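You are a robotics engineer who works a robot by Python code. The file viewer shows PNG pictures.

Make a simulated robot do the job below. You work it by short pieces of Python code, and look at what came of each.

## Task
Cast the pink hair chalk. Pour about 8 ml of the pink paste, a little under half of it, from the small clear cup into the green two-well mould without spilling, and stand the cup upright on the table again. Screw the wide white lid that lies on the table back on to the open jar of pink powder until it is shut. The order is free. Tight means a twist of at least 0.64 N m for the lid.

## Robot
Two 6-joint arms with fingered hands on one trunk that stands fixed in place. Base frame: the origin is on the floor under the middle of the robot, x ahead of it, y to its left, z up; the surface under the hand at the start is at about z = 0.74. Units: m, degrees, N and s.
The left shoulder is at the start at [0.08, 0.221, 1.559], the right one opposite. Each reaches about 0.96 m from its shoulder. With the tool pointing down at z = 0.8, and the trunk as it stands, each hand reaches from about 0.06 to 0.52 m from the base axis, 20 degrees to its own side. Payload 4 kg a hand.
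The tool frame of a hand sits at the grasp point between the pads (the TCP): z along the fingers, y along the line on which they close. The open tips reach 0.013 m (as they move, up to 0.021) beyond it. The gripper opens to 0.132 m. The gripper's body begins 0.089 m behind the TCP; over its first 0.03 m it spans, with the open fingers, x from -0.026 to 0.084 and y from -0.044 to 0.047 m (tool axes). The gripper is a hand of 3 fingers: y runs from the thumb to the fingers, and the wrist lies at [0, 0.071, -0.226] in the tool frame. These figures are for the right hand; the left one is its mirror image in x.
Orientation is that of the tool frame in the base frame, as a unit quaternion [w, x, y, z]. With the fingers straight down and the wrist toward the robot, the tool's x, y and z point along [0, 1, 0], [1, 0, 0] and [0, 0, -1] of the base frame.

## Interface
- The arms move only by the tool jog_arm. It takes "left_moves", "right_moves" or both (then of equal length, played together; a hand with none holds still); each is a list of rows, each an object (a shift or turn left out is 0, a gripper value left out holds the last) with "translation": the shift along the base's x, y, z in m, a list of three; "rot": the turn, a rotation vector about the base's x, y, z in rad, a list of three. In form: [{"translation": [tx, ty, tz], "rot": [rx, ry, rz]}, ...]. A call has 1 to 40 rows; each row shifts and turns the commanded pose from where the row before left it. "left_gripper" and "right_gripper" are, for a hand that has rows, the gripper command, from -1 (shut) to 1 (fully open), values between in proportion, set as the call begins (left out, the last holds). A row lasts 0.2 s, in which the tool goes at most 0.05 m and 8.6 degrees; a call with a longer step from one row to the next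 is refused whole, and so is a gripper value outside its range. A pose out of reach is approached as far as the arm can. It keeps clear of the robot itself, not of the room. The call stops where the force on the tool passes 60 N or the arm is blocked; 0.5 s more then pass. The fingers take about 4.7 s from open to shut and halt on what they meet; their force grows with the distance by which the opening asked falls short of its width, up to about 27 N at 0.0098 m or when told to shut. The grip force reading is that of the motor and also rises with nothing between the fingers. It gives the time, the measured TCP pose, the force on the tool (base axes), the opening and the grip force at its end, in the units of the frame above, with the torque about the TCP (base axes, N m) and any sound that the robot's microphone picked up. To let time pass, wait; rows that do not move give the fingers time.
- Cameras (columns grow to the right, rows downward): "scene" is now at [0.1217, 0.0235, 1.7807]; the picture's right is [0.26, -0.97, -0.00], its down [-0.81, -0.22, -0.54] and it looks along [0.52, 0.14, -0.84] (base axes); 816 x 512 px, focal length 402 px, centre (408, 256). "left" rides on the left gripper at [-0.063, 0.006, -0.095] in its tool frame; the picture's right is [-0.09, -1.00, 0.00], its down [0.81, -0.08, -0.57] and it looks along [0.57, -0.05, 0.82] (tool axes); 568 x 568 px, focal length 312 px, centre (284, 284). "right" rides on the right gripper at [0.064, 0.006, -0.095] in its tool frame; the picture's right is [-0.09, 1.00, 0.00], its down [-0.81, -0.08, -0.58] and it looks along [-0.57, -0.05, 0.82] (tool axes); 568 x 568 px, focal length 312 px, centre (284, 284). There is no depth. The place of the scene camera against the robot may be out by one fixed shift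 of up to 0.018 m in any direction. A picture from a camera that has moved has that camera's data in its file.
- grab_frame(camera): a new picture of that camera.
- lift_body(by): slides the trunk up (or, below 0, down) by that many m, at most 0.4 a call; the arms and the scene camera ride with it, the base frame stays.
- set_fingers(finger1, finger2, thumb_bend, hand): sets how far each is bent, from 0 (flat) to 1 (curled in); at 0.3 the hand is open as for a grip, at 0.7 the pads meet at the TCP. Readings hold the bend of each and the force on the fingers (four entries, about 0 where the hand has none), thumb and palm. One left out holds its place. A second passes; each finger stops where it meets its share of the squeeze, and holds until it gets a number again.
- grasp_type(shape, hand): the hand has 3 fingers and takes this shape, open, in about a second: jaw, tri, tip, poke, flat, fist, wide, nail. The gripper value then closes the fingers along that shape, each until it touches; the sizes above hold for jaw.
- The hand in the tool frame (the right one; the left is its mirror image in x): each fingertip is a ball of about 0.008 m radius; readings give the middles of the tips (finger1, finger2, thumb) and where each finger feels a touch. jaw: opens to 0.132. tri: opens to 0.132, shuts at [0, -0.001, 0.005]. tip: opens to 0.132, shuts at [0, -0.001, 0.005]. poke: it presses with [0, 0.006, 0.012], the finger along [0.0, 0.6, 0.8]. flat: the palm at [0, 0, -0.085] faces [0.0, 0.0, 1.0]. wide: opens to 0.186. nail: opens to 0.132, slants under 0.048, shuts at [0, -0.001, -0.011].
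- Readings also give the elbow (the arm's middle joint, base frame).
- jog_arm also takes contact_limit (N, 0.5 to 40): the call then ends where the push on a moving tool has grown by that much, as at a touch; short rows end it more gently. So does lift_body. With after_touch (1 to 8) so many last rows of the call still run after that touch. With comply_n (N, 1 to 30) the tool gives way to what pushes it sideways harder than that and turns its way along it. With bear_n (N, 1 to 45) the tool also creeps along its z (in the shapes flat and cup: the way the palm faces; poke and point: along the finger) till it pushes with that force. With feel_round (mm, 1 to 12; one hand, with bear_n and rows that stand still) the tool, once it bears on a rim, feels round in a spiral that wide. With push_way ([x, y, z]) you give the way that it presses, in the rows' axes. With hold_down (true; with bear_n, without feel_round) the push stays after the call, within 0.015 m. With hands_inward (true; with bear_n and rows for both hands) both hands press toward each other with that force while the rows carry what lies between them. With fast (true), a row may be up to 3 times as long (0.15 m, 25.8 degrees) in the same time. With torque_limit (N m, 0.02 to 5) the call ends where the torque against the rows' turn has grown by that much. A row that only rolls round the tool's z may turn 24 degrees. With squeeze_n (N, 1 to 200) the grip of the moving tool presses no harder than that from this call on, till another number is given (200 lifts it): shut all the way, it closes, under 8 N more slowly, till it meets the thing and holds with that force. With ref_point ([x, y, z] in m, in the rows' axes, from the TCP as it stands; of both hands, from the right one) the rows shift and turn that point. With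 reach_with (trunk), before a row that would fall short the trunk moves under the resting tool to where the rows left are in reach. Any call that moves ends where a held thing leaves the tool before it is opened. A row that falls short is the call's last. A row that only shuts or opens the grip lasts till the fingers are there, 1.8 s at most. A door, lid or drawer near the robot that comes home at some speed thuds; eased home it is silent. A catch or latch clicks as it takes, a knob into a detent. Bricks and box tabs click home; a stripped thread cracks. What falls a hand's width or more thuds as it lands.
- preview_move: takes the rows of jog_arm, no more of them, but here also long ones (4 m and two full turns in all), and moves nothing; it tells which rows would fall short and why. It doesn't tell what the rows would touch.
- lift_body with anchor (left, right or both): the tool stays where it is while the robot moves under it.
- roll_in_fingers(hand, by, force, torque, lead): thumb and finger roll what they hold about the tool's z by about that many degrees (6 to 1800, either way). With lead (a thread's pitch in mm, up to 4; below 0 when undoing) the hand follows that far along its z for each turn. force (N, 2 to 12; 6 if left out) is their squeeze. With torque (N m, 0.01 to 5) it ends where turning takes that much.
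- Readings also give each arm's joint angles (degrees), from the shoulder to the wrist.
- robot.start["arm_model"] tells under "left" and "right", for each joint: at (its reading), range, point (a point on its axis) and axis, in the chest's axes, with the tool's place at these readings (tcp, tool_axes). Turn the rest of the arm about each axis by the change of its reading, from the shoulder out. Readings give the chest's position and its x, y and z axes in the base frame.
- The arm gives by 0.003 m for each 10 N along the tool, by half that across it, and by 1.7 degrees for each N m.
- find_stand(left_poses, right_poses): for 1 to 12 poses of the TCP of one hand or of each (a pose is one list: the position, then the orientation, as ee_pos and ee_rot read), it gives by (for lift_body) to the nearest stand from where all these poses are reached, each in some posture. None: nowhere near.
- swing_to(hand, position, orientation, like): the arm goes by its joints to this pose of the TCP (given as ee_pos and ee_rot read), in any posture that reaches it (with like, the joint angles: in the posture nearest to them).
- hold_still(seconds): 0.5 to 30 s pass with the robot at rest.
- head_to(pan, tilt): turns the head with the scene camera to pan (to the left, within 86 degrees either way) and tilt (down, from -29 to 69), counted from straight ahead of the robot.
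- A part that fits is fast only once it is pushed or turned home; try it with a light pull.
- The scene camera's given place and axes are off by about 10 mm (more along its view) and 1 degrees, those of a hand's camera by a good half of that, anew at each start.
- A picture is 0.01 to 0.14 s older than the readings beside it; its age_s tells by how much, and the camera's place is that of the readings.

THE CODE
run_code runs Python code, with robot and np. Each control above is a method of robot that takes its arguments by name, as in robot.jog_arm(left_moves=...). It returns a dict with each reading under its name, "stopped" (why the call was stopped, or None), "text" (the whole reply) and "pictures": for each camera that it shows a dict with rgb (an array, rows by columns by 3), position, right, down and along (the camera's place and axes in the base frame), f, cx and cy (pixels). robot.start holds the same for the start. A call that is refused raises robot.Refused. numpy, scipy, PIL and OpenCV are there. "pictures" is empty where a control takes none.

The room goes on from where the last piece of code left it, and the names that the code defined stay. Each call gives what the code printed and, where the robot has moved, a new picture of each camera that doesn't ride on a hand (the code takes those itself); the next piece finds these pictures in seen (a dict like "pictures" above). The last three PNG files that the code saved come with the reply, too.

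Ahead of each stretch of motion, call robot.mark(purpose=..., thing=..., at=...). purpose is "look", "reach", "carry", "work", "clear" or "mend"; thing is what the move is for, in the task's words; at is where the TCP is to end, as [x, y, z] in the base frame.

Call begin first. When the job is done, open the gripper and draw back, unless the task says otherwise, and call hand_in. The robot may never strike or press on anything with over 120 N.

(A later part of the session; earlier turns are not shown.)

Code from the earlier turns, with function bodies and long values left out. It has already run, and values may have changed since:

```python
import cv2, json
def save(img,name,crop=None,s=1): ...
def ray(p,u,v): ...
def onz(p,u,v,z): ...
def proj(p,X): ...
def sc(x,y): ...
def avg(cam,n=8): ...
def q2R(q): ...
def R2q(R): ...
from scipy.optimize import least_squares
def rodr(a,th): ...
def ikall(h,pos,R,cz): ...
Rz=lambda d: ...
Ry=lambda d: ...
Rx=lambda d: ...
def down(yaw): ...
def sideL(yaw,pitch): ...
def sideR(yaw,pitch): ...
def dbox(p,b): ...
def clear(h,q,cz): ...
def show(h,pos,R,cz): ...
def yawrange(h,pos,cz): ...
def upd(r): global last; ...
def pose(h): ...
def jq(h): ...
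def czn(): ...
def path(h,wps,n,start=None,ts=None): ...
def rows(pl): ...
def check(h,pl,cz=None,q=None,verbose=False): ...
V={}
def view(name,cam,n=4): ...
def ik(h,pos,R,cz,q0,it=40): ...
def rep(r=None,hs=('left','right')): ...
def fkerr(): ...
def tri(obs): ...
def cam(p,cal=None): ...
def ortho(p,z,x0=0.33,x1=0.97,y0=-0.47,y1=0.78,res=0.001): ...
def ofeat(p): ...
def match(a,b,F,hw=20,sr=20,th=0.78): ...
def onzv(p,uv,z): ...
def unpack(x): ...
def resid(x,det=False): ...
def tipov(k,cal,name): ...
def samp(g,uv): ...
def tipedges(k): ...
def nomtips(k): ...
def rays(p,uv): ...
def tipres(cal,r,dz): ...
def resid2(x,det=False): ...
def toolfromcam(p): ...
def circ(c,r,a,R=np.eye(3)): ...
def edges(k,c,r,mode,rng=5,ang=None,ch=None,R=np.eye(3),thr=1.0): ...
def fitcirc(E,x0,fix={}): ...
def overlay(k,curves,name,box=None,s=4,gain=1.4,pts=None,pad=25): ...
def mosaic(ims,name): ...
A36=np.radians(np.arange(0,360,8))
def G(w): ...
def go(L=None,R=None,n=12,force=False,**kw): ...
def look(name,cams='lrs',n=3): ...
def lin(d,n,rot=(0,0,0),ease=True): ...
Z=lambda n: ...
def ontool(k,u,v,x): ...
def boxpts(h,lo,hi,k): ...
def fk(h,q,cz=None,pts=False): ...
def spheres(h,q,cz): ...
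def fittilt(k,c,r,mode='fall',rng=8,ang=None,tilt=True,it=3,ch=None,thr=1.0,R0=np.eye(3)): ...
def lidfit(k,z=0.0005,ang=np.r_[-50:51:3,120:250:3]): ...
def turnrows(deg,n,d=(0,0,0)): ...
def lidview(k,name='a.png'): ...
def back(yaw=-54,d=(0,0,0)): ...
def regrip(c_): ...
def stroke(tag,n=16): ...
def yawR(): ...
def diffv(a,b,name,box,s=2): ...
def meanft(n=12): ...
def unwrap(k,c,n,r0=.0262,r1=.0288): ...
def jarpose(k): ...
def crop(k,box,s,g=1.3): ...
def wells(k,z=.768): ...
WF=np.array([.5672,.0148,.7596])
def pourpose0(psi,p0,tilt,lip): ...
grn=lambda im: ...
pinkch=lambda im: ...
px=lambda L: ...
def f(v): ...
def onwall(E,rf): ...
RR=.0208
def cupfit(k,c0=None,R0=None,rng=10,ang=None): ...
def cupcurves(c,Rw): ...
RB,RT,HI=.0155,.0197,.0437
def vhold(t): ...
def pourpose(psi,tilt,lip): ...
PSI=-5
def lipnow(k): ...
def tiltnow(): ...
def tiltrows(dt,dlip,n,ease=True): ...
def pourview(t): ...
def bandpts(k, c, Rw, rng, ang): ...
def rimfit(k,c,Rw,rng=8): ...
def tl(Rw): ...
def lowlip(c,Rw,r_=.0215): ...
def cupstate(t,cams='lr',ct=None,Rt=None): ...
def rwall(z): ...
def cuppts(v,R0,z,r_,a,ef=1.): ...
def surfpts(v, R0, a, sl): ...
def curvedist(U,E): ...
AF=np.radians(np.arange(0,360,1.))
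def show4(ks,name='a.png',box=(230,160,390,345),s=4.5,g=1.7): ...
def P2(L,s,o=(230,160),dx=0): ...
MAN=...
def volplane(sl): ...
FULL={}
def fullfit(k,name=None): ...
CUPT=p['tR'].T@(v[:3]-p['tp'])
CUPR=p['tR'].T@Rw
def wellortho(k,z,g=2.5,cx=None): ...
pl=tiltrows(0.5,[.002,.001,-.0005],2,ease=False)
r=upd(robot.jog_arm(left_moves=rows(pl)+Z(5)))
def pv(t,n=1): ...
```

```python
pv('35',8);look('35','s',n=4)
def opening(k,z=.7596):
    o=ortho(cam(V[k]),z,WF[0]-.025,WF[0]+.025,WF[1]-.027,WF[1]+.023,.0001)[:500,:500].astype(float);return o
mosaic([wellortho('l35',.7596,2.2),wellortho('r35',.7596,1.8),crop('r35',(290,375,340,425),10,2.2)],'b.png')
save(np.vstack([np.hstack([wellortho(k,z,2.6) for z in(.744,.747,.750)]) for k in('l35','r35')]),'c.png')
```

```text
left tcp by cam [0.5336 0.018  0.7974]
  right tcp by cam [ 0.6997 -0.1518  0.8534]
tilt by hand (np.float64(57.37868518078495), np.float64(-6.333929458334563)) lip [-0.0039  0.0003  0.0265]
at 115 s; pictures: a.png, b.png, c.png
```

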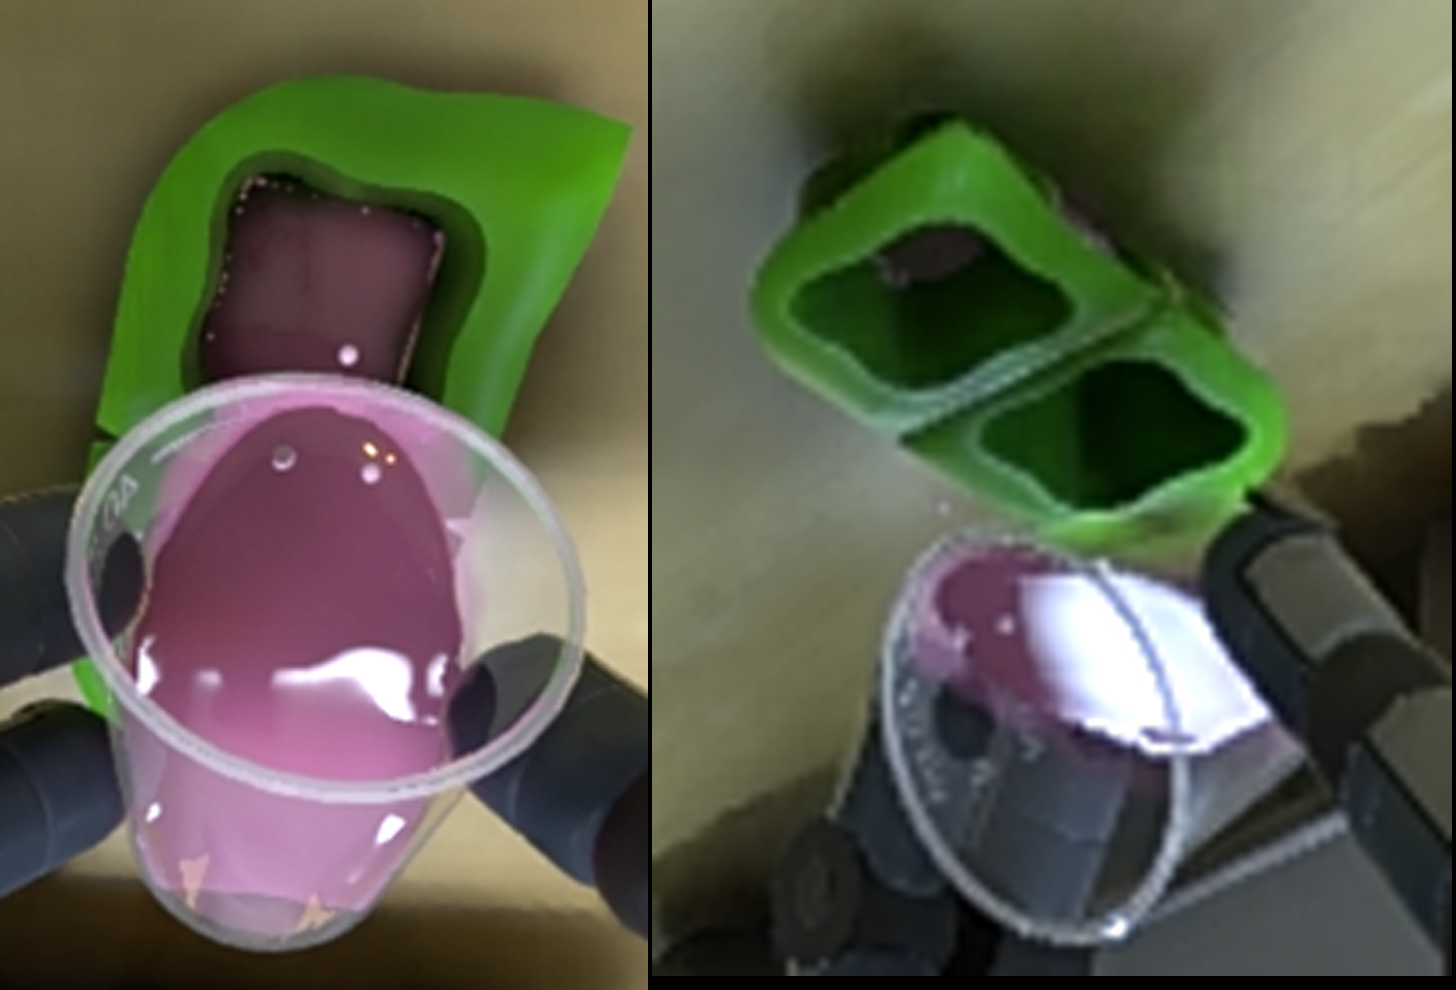

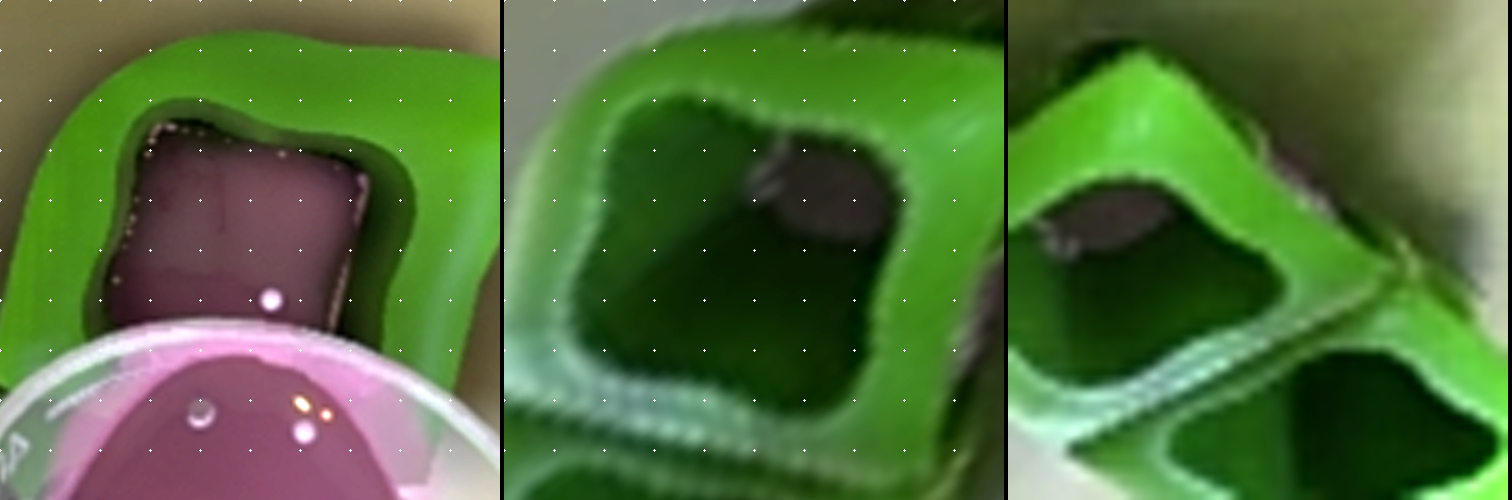

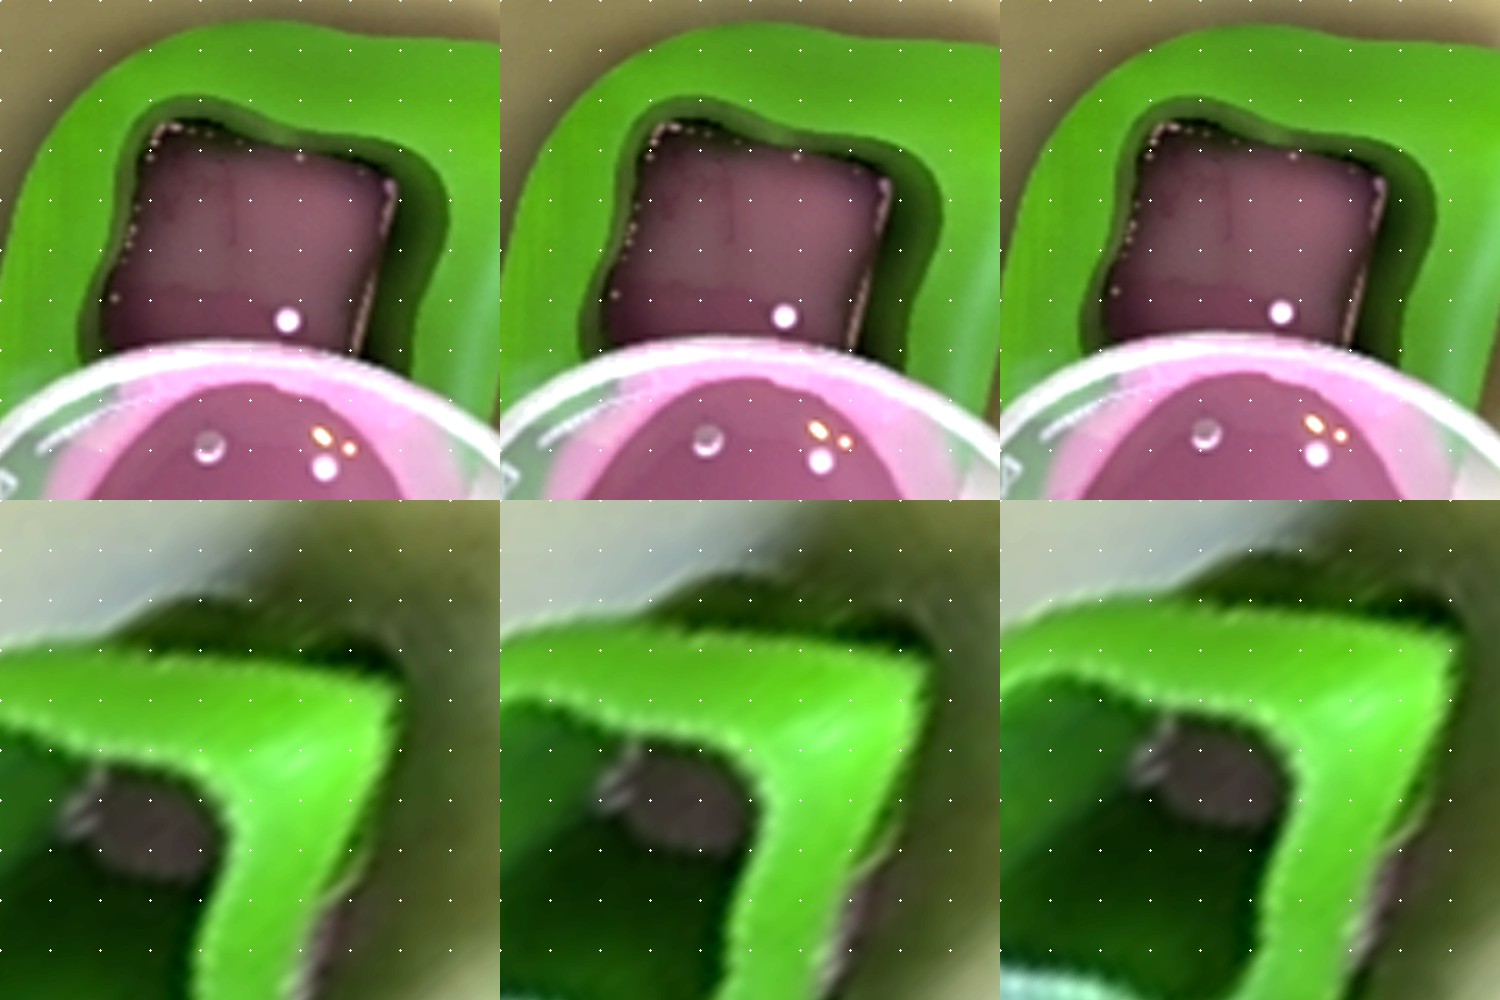

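```python
def cupframe(k):
    v,R0,Rw=FULL['l29'];a=V['l29'];b=V[k];T=b['tR']@a['tR'].T
    return np.r_[b['tp']+T@(v[:3]-a['tp']),0,0,v[5]],T@Rw
def volfit(k,surf,bot=None):
    p=cam(V[k]);v,R0=cupframe(k)
    if bot is not None:
        d=rays(p,bot);n=R0[:,2];X=p['position']+d*(((v[:3]-HI*n-p['position'])@n)/(d@n))[:,None];B=(X-v[:3])@R0
    def g(sl):
        o=curvedist(proj(p,surfpts(v,R0,AF,sl)),surf)
        if bot is not None:o=np.r_[o,(sl[0]+sl[1]*B[:,0]+sl[2]*B[:,1]+HI)/np.hypot(sl[1],sl[2])*2500*1.5]
        return o
    n=R0[2];b=least_squares(g,[-.025,-n[0]/n[2]*.9,0],x_scale=[.001,.05,.05])
    print(k,'tilt %.1f geo %.1f | V %.2f slope %.1f res %.2f'%(tl(R0)[0],vhold(tl(R0)[0]),volplane(b.x),np.degrees(np.arctan(b.x[1])),np.abs(b.fun).mean()),b.x)
    return overlay(k,[cuppts(v,R0,0,RR,A36),cuppts(v,R0,-.0447,.01615,A36,0),surfpts(v,R0,A36,b.x)],None,box=(230,160,390,345),s=3.2,gain=1.7,pts=surf if bot is None else np.vstack([surf,bot]))
ims=[volfit('l31',P2([(150,600),(178,480),(250,390),(340,354),(440,395),(505,485),(525,570)],4,(220,100)),None),
volfit('l32',P2([(150,600),(178,480),(250,392),(340,356),(440,400),(505,490),(525,570),(220,890),(300,917)],4,(220,100)),None),
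volfit('l35',P2([(150,600),(180,515),(240,440),(310,405),(390,435),(440,510),(460,600)],3.6,(220,70)),P2([(200,893),(280,897),(360,908)],3.6,(220,70)))]
mosaic(ims,'a.png')
mosaic([crop('s35',(435,235,490,290),14,1.5),crop('r35',(280,370,360,445),10,2.2)],'b.png')
```

```text
l31 tilt 50.1 geo 18.4 | V 17.14 slope 47.3 res 1.11 [-0.0246  1.082  -0.0605]
l32 tilt 54.7 geo 14.9 | V 17.07 slope 47.0 res 0.96 [-0.0246  1.0732 -0.0549]
l35 tilt 57.4 geo 12.8 | V 13.90 slope 54.4 res 0.65 [-0.0289  1.3972 -0.0515]
at 115 s; pictures: a.png, b.png
```

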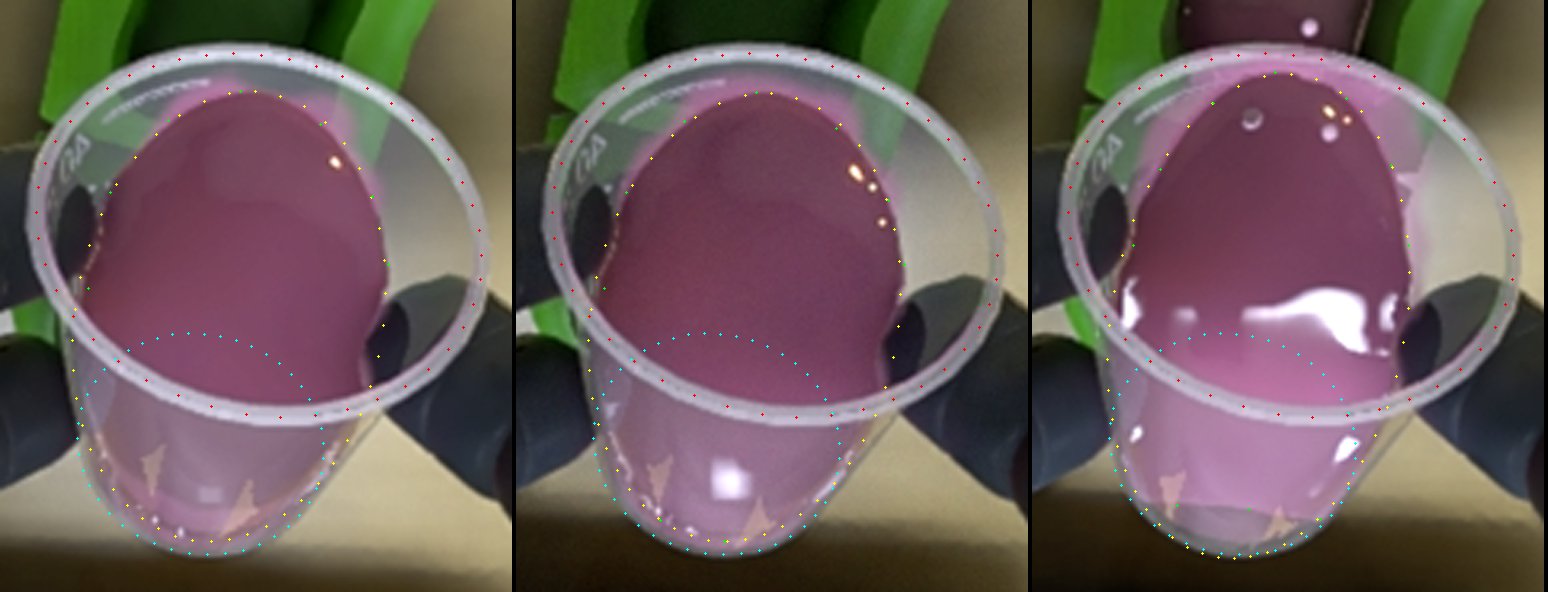

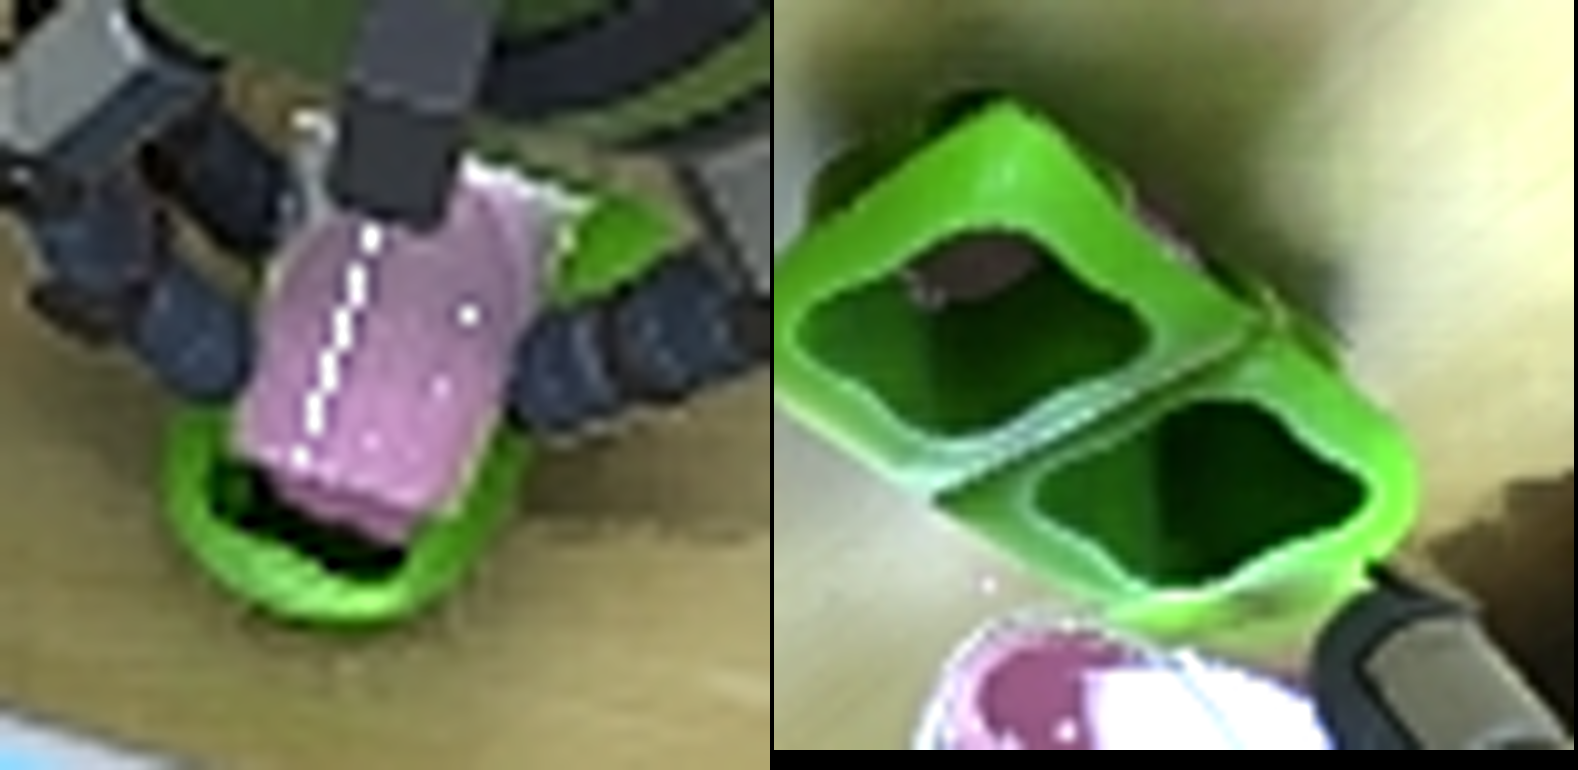

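```python
pl=tiltrows(3.7,[.0005,-.0005,-.002],13,ease=False);check('left',pl)
r=upd(robot.jog_arm(left_moves=rows(pl)+Z(8)));rep(r,['left'])
pv('36');look('36','s',n=1)
mosaic([crop('s36',(435,235,490,290),14,1.5),crop('r36',(280,370,360,445),10,2.2)],'b.png')
```

```text
left end q [ -17.   19.  104.   40. -107.  118.] maxerr 0.0000 max dq 0 clear (0.054, 'fa', 'carton') step 0.000 0.3
t 118.8 stopped None cz 1.2093
  left [0.5361, 0.0176, 0.7985] [0.026, 0.046, 0.999, -0.001] F [0.5, -0.1, -0.7] T [-0.01, -0.02, 0.01] w 0.0292 g 6.1 ff [4.0, 2.2, 0.0, 0.0, 6.3, 0.0] q [-16.4, 19.4, 0.0, 104.1, 40.4, -106.5, 117.9]
   > left_mean force: [0.04, -0.11, -0.09]
   > left_touch: [[-0.0103, 0.0174, 0.0027], [0.0112, 0.0177, 0.0058], [-0.0005, -0.0167, 0.003]]
   > right_mean force: [-0.14, 0.06, 0.16]
   > left joints allow a turn about the tool's z of: [10.0, -60.0]
  left tcp by cam [0.5365 0.0176 0.7976]
  right tcp by cam [ 0.6997 -0.1518  0.8534]
tilt by hand (np.float64(61.15890365228897), np.float64(-6.2988454456395955)) lip [-0.0018 -0.      0.0248]
at 119 s; pictures: scene, a.png, b.png
```

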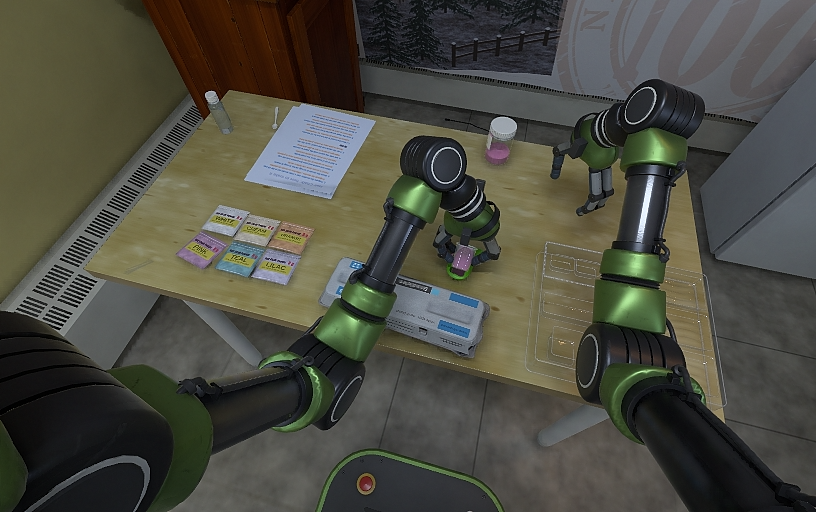

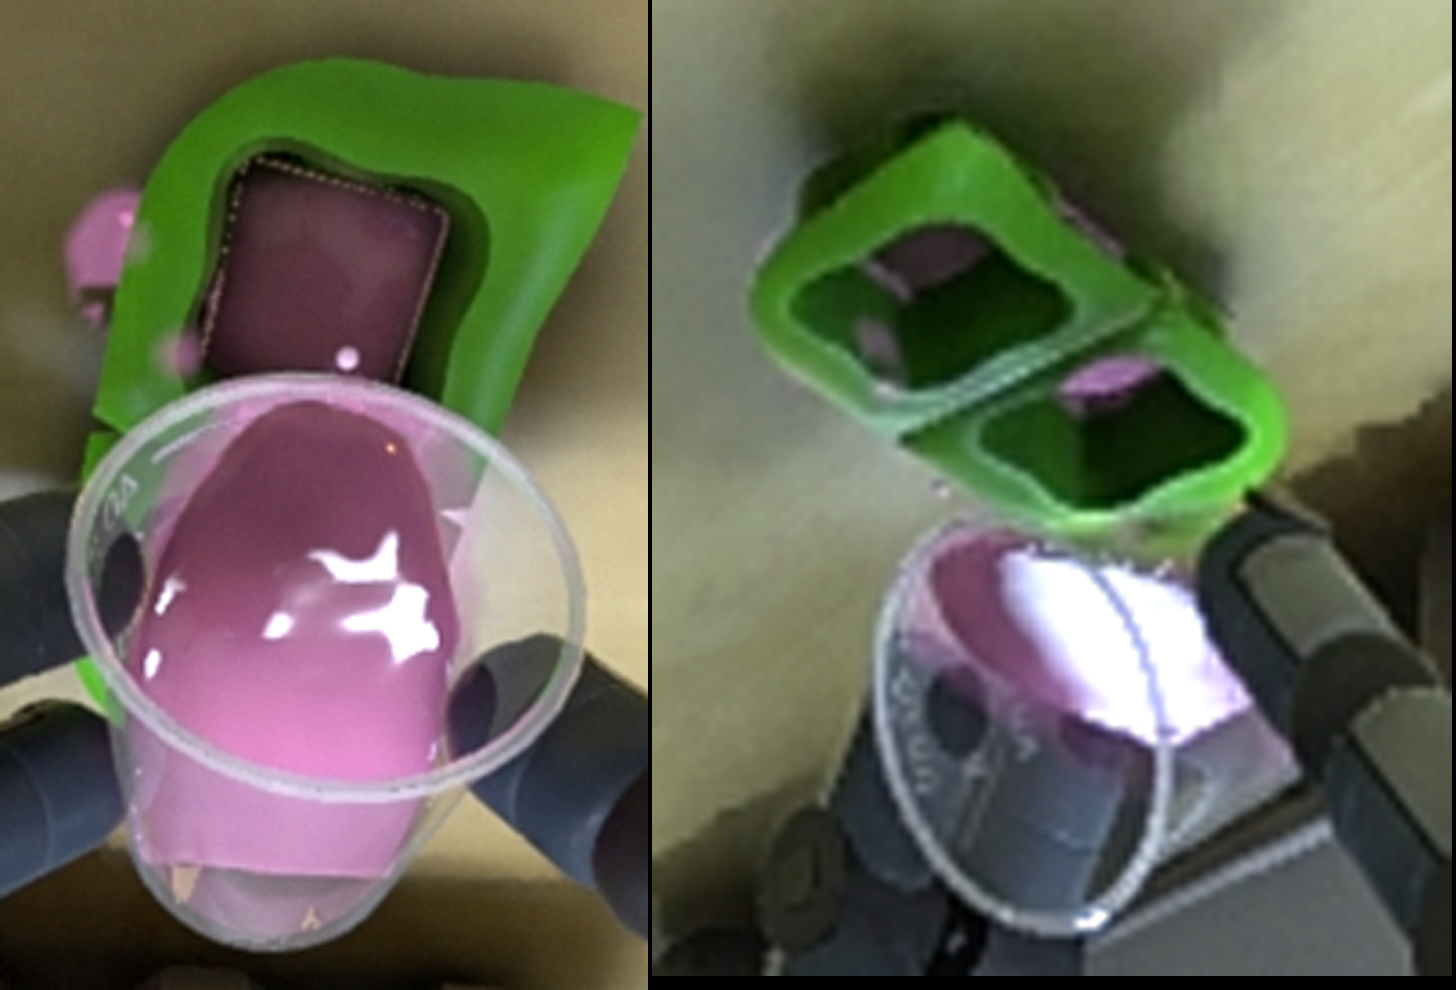

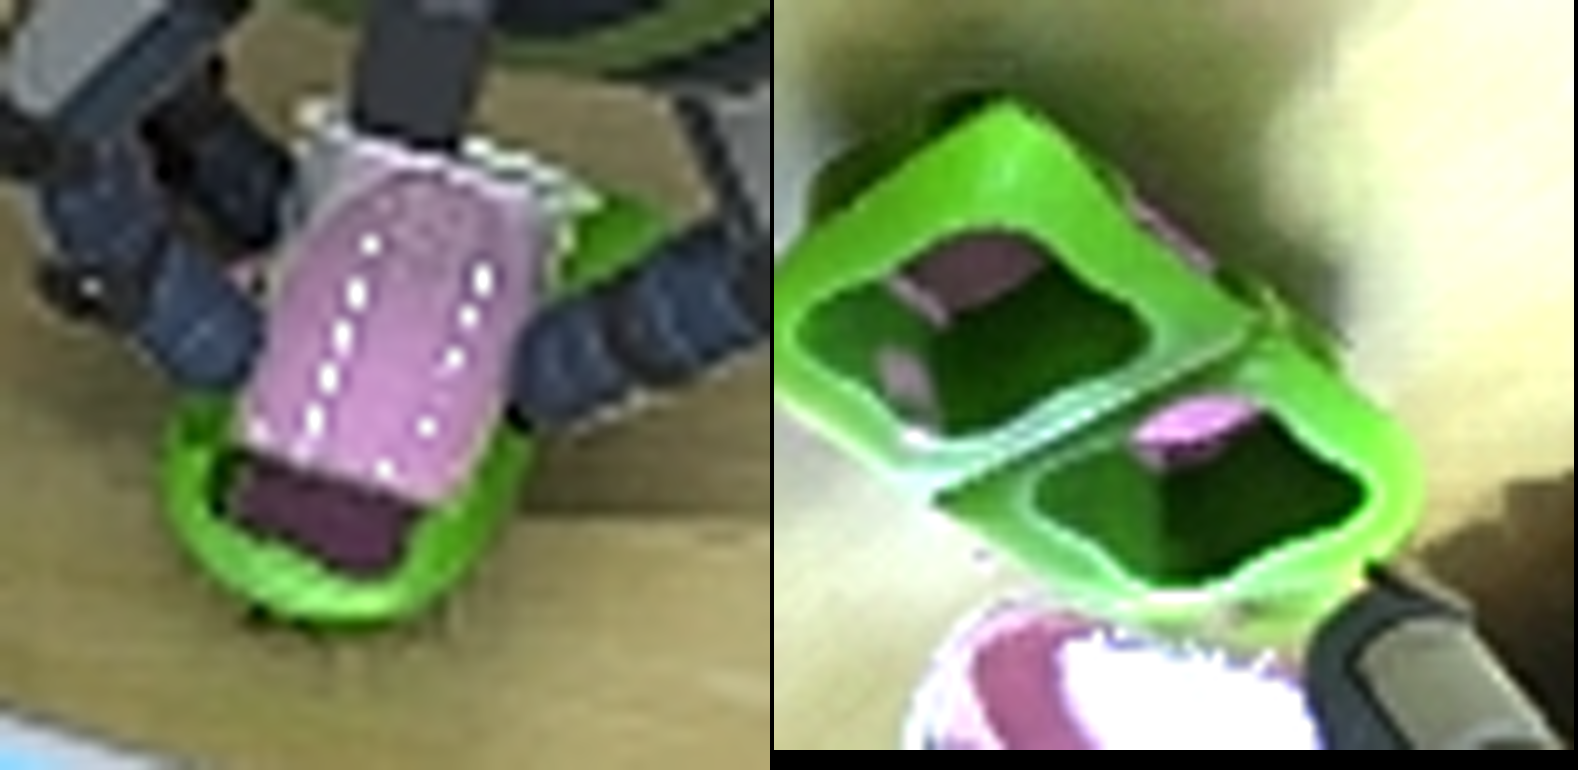

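```python
pv('37',4)
ims=[volfit('l36',P2([(150,610),(185,515),(245,435),(310,400),(390,428),(435,520),(457,620)],3.6,(220,70)),P2([(170,863),(270,868),(380,877)],3.6,(220,70)))]
mosaic(ims+[wellortho('l37',.7596,2.2),wellortho('r37',.7596,1.8)],'b.png')
save(np.vstack([np.hstack([wellortho(k,z,2.6) for z in(.746,.748,.750)]) for k in('l37','r37')]),'c.png')
```

```text
left tcp by cam [0.5365 0.0176 0.7976]
  right tcp by cam [ 0.6997 -0.1518  0.8534]
tilt by hand (np.float64(61.15890365228897), np.float64(-6.2988454456395955)) lip [-0.0018 -0.      0.0248]
l36 tilt 61.3 geo 10.1 | V 11.79 slope 58.0 res 1.04 [-0.0324  1.6007 -0.0236]
at 119 s; pictures: a.png, b.png, c.png
```

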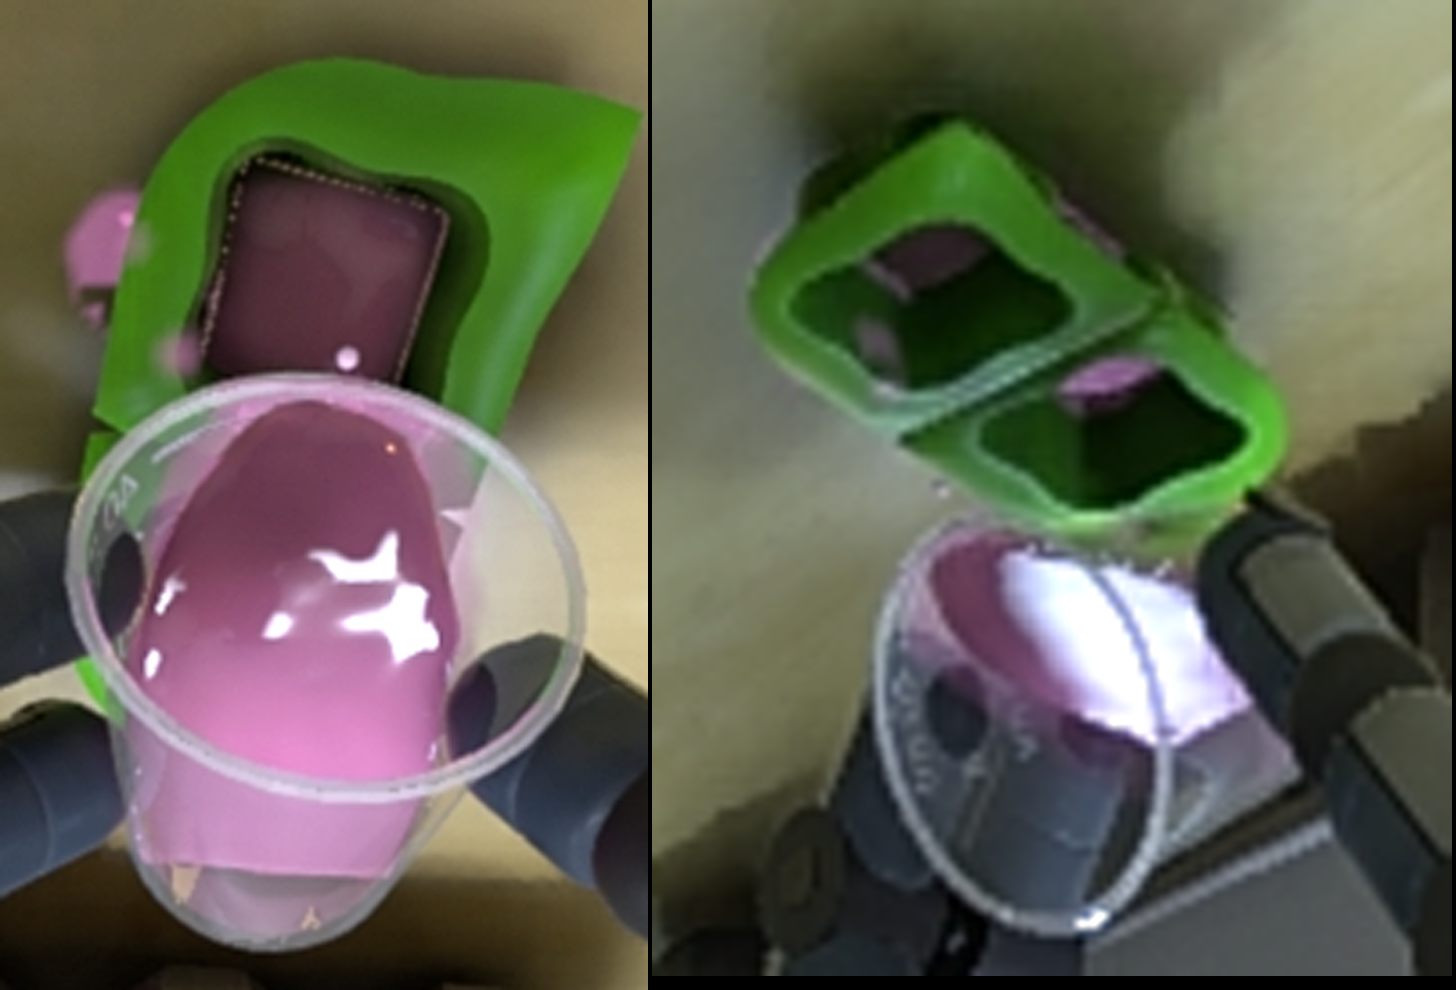

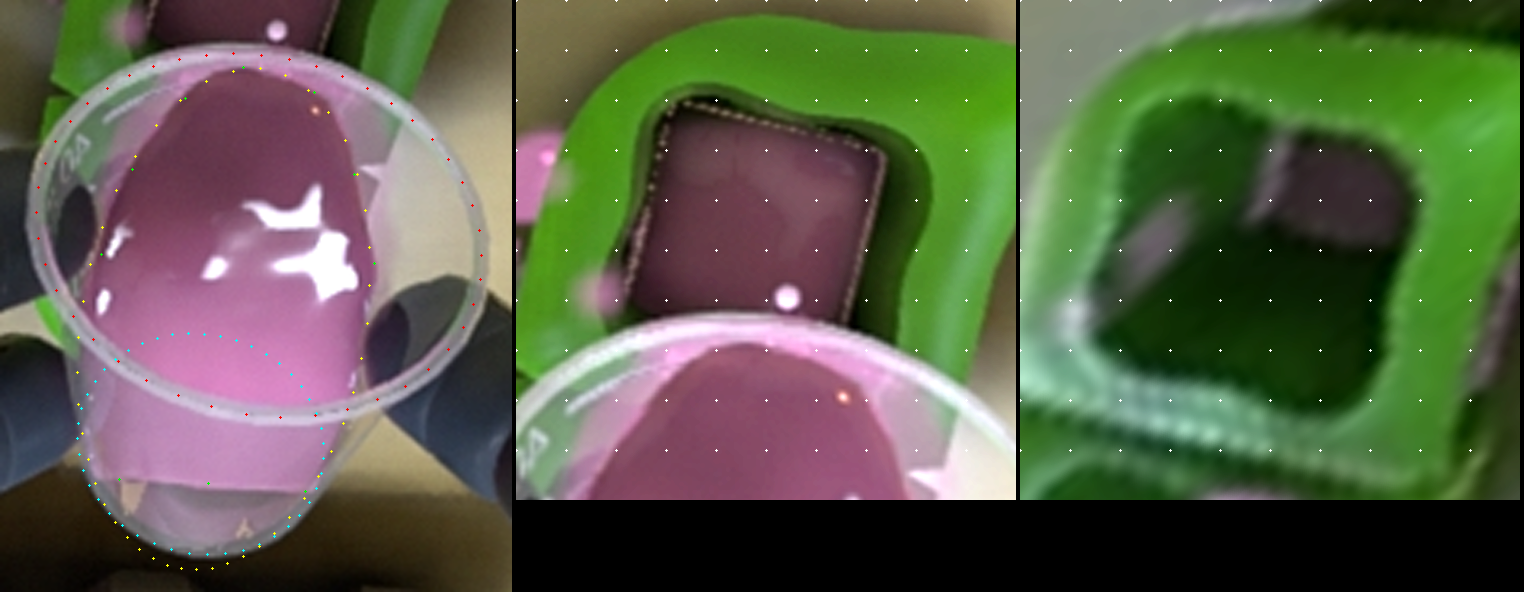

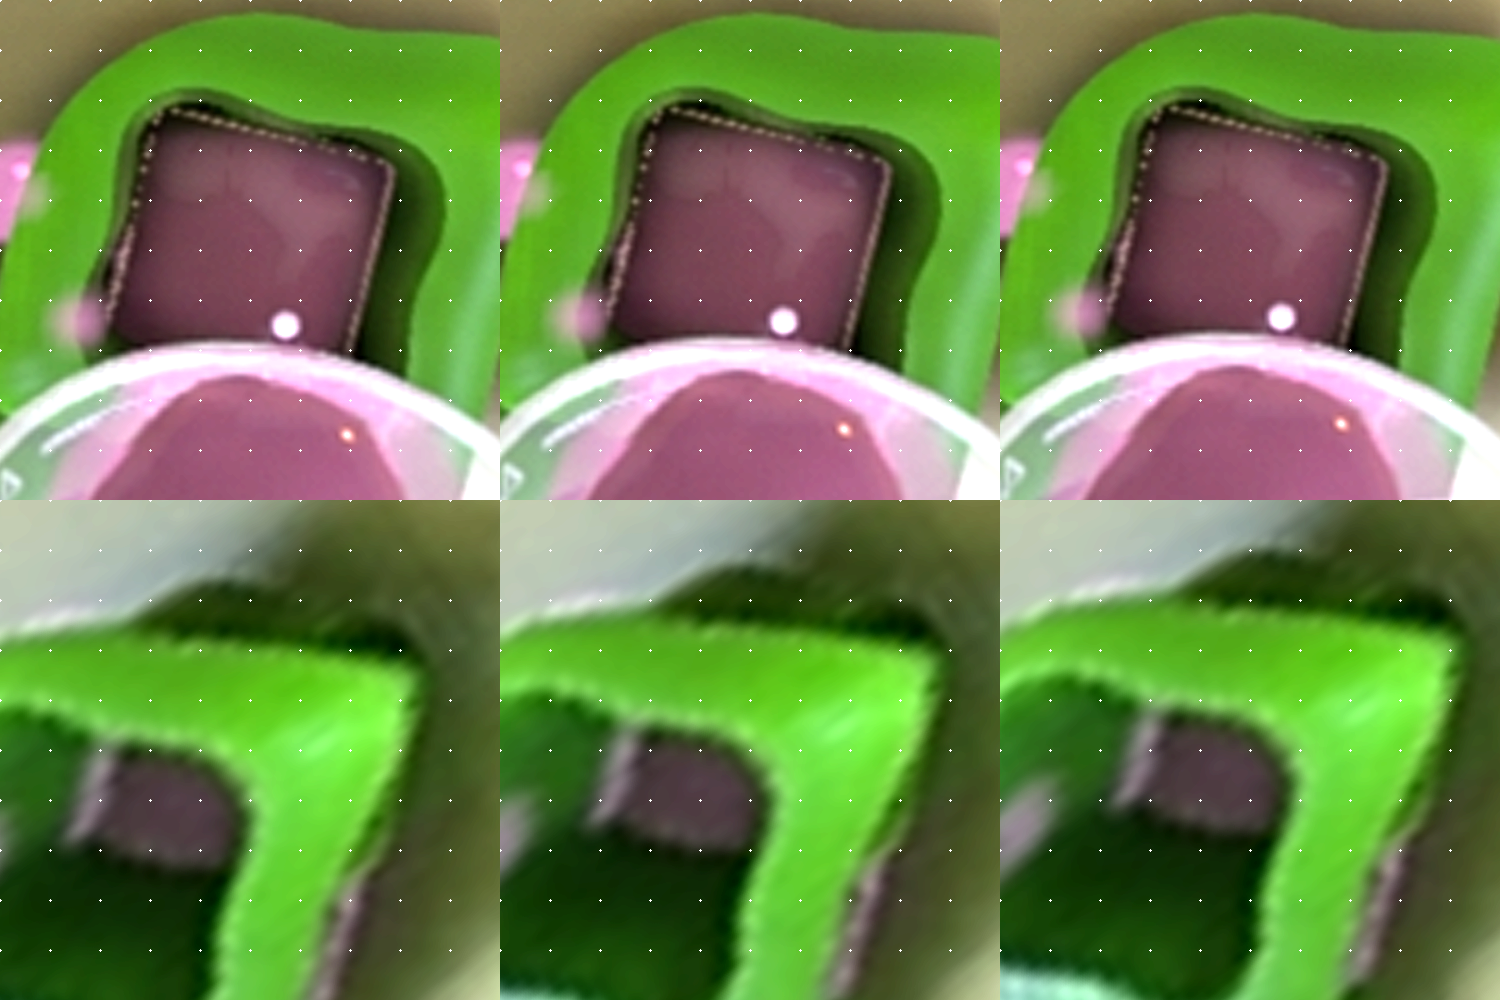

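```python
def tiltpath(segs):
    p,R=pose('left');lt=CUPT+CUPR@[.0215,0,0];l0=p+R@lt;ax=Rz(PSI)[:,1];pl=[(p,R)];t0=0;d0=np.zeros(3)
    for t1,d1,n in segs:
        for k in np.linspace(0,1,n+1)[1:]:
            Rk=rodr(ax,np.radians(t0+(t1-t0)*k))@R;pl.append((l0+d0+(np.array(d1)-d0)*k-Rk@lt,Rk))
        t0,d0=t1,np.array(d1)
    return pl
def lowest(pl): return min((p+R@(CUPT+CUPR@[.0162,0,-.0447]))[2] for p,R in pl)
pl=tiltpath([(-2,[0,-.001,.002],1),(-20,[-.002,-.002,.016],5),(-42,[-.002,-.002,.032],6),(-46,[-.002,-.002,.035],2)]);check('left',pl);print(lowest(pl))
tx=robot.preview_move(left_moves=rows(pl))['text'];assert 'every row' in tx,tx
r=upd(robot.jog_arm(left_moves=rows(pl)+Z(6)));rep(r,['left'])
look('38','lr',n=5);print(tiltnow());cupstate('38','l')
show4(['l38'],'b.png',s=6,g=1.8);save(crop('r38',(255,365,375,520),6,1.5),'a.png')
```

```text
left end q [-23.  -7. 125.  29. -65.  90.] maxerr 0.0000 max dq 4 clear (0.036, 'palm', 'carton') step 0.001 3.7
0.7683892011282626
t 122.9 stopped None cz 1.2089
  left [0.5342, 0.0164, 0.8088] [0.414, 0.043, 0.909, -0.017] F [0.3, 0.6, -0.8] T [-0.02, -0.02, -0.01] w 0.0292 g 6.0 ff [4.0, 2.2, 0.1, 0.0, 6.2, 0.0] q [-22.5, -7.1, 0.0, 124.6, 29.1, -64.7, 88.9]
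   > left_mean force: [0.11, 0.03, -0.01]
   > left_touch: [[-0.0111, 0.0181, 0.0022], [0.011, 0.0167, 0.0061], [-0.0003, -0.0174, 0.0025]]
   > right_mean force: [0.11, 0.06, 0.05]
   > left joints allow a turn about the tool's z of: [80.0, -50.0]
  left tcp by cam [0.5338 0.0157 0.8079]
  right tcp by cam [ 0.6996 -0.1517  0.8534]
(np.float64(15.21805938504163), np.float64(-9.672529335441567))
38 L: tilt (13.7, -9.9) in hand [ 0.0037 -0.0004  0.0186] [-4.369  -0.9047] lip-WF [-0.0036 -0.004   0.0597] 0.31 120
at 123 s; pictures: scene, b.png, a.png
```

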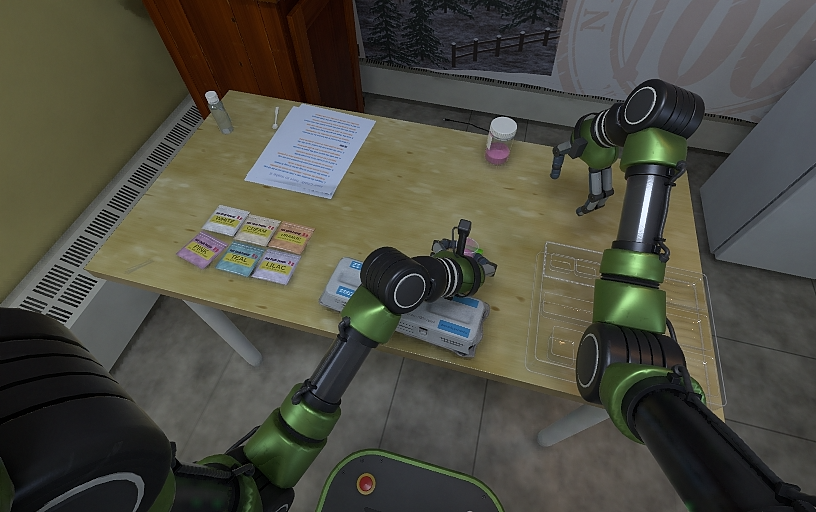

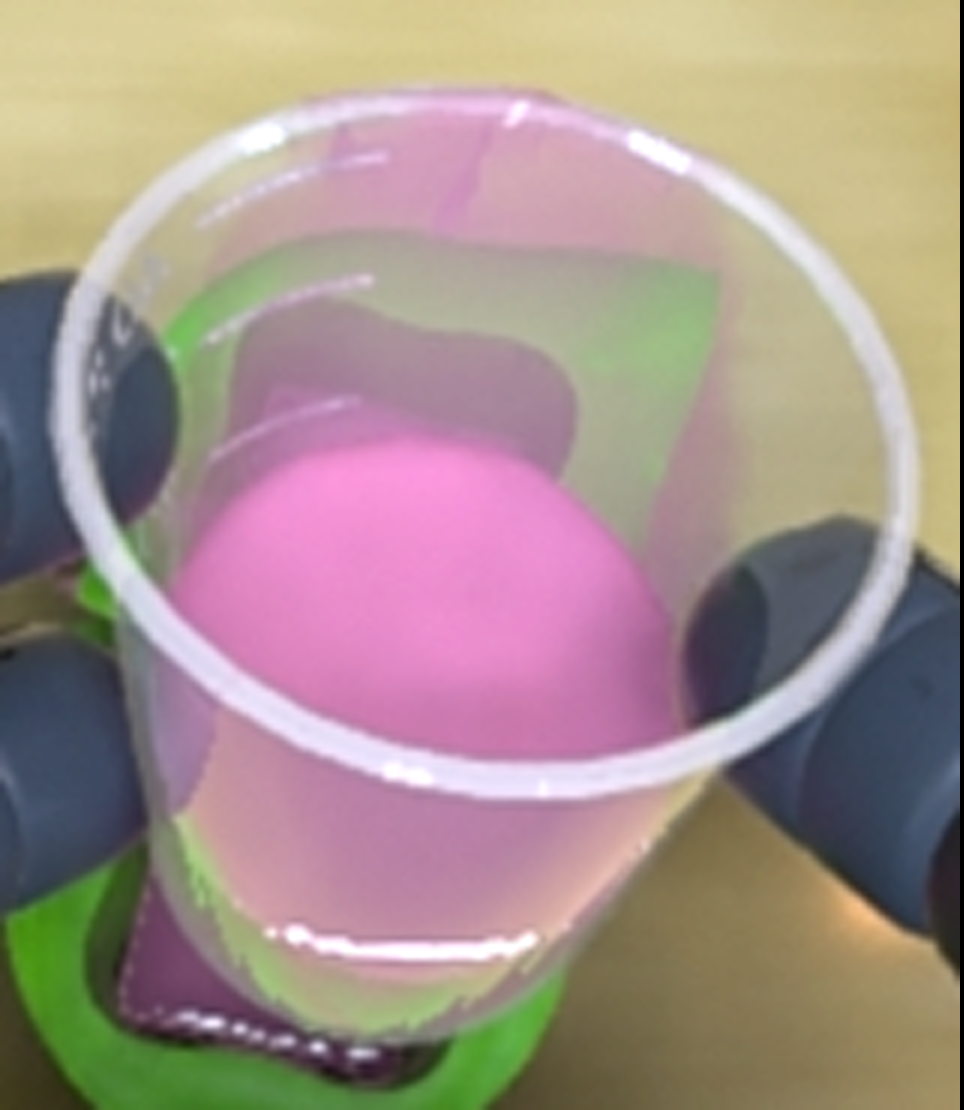

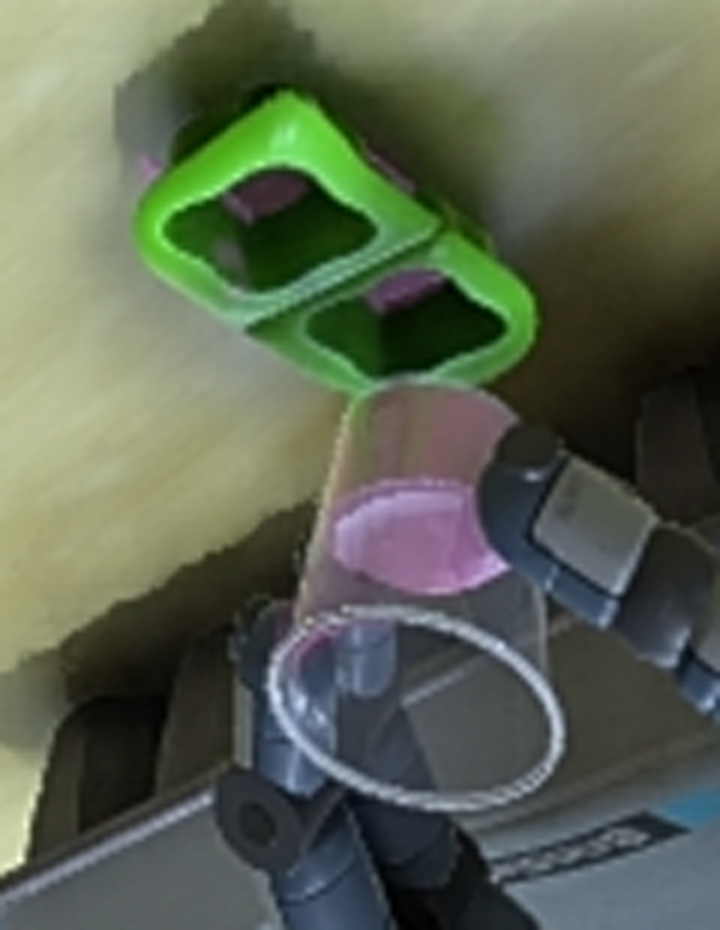

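```python
front=P2([(180,590),(240,495),(320,445),(410,432),(500,450),(590,510),(660,610)],6);backp=P2([(300,957),(410,979),(510,966)],6)
im1=volfit('l38',np.vstack([front,backp]))
def levelfit(k,E,frame=None):
    p=cam(V[k]);v,R0=frame or cupframe(k);n=R0[2];s=[-n[0]/n[2],-n[1]/n[2]]
    a=least_squares(lambda h:curvedist(proj(p,surfpts(v,R0,AF,[h[0],*s])),E),[-.026],x_scale=.001);print(k,'level V %.2f h %.4f res %.2f'%(volplane([a.x[0],*s]),a.x[0],np.abs(a.fun).mean()));return surfpts(v,R0,A36,[a.x[0],*s])
levelfit('l38',front);levelfit('l38',backp)
for k in['l27','l28']:
    v,R0,Rw=FULL[k];fr=(np.r_[v[:3],0,0,v[5]],Rw);levelfit(k,MAN[k]['surf'][:6],fr);levelfit(k,MAN[k]['surf'][6:],fr)
# graduation heights in the cup frame
v,R0=cupframe('l38');p=cam(V['l38'])
for nme,E in(('40',[(205,225),(290,178),(385,157)]),('30',[(210,340),(290,297),(370,279)]),('20',[(215,458),(285,418),(358,401)])):
    a=least_squares(lambda h:curvedist(proj(p,cuppts(v,R0,h[0],rwall(h[0])+.0006,AF[:80],1+h[0]/.0447)),P2(E,6)),[{'40':-.003,'30':-.012,'20':-.021}[nme]],x_scale=.001);print(nme,a.x,volplane([a.x[0],0,0]))
# right camera
ims=[im1]
for t,E in(('38',P2([(335,540),(360,497),(420,480),(470,486),(370,578),(430,593),(480,586)],6,(255,365))),('28',P2([(497,855),(530,812),(600,797),(665,805),(545,893),(620,908),(700,897)],6,(220,340)))):
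    if t=='38':v,Rw=cupframe('l38')
    else:v,_,Rw=FULL['l28'];v=np.r_[v[:3],0,0,v[5]]
    k='r'+t;p=cam(V[k]);c2,R2,e,n=rimfit(k,v[:3]+[0,.002,.003],Rw,5);Er=bandpts(k,c2,R2,3,np.arange(0,360,3))
    s=least_squares(lambda d:np.r_[curvedist(proj(p,cuppts(np.r_[v[:3]+d,v[3:]],Rw,0,RR,AF)),Er)/.4,d/.003],[0,0,0.],loss='soft_l1',x_scale=.001);v2=np.r_[v[:3]+s.x,v[3:]];print(s.x)
    cv=levelfit(k,E,(v2,Rw));ims.append(overlay(k,[cuppts(v2,Rw,0,RR,A36),cuppts(v2,Rw,-.0447,.01615,A36,0),cv],None,s=7,pad=5))
mosaic(ims,'a.png')
```

```text
l38 tilt 15.2 geo 36.5 | V 11.94 slope 17.1 res 0.51 [-0.0293  0.3085 -0.0479]
l38 level V 12.42 h -0.0288 res 0.65
l38 level V 11.67 h -0.0296 res 0.33
l27 level V 20.21 h -0.0204 res 0.55
l27 level V 20.32 h -0.0203 res 0.33
l28 level V 19.71 h -0.0211 res 0.28
l28 level V 18.73 h -0.0221 res 0.79
40 [-0.0031] 39.022656000000005
30 [-0.0117] 29.294080000000005
20 [-0.0216] 19.037440000000004
[-0.0041  0.0063 -0.0004]
r38 level V 12.63 h -0.0285 res 0.82
[-0.0056  0.006  -0.0009]
r28 level V 19.28 h -0.0216 res 0.22
at 123 s; pictures: a.png
```

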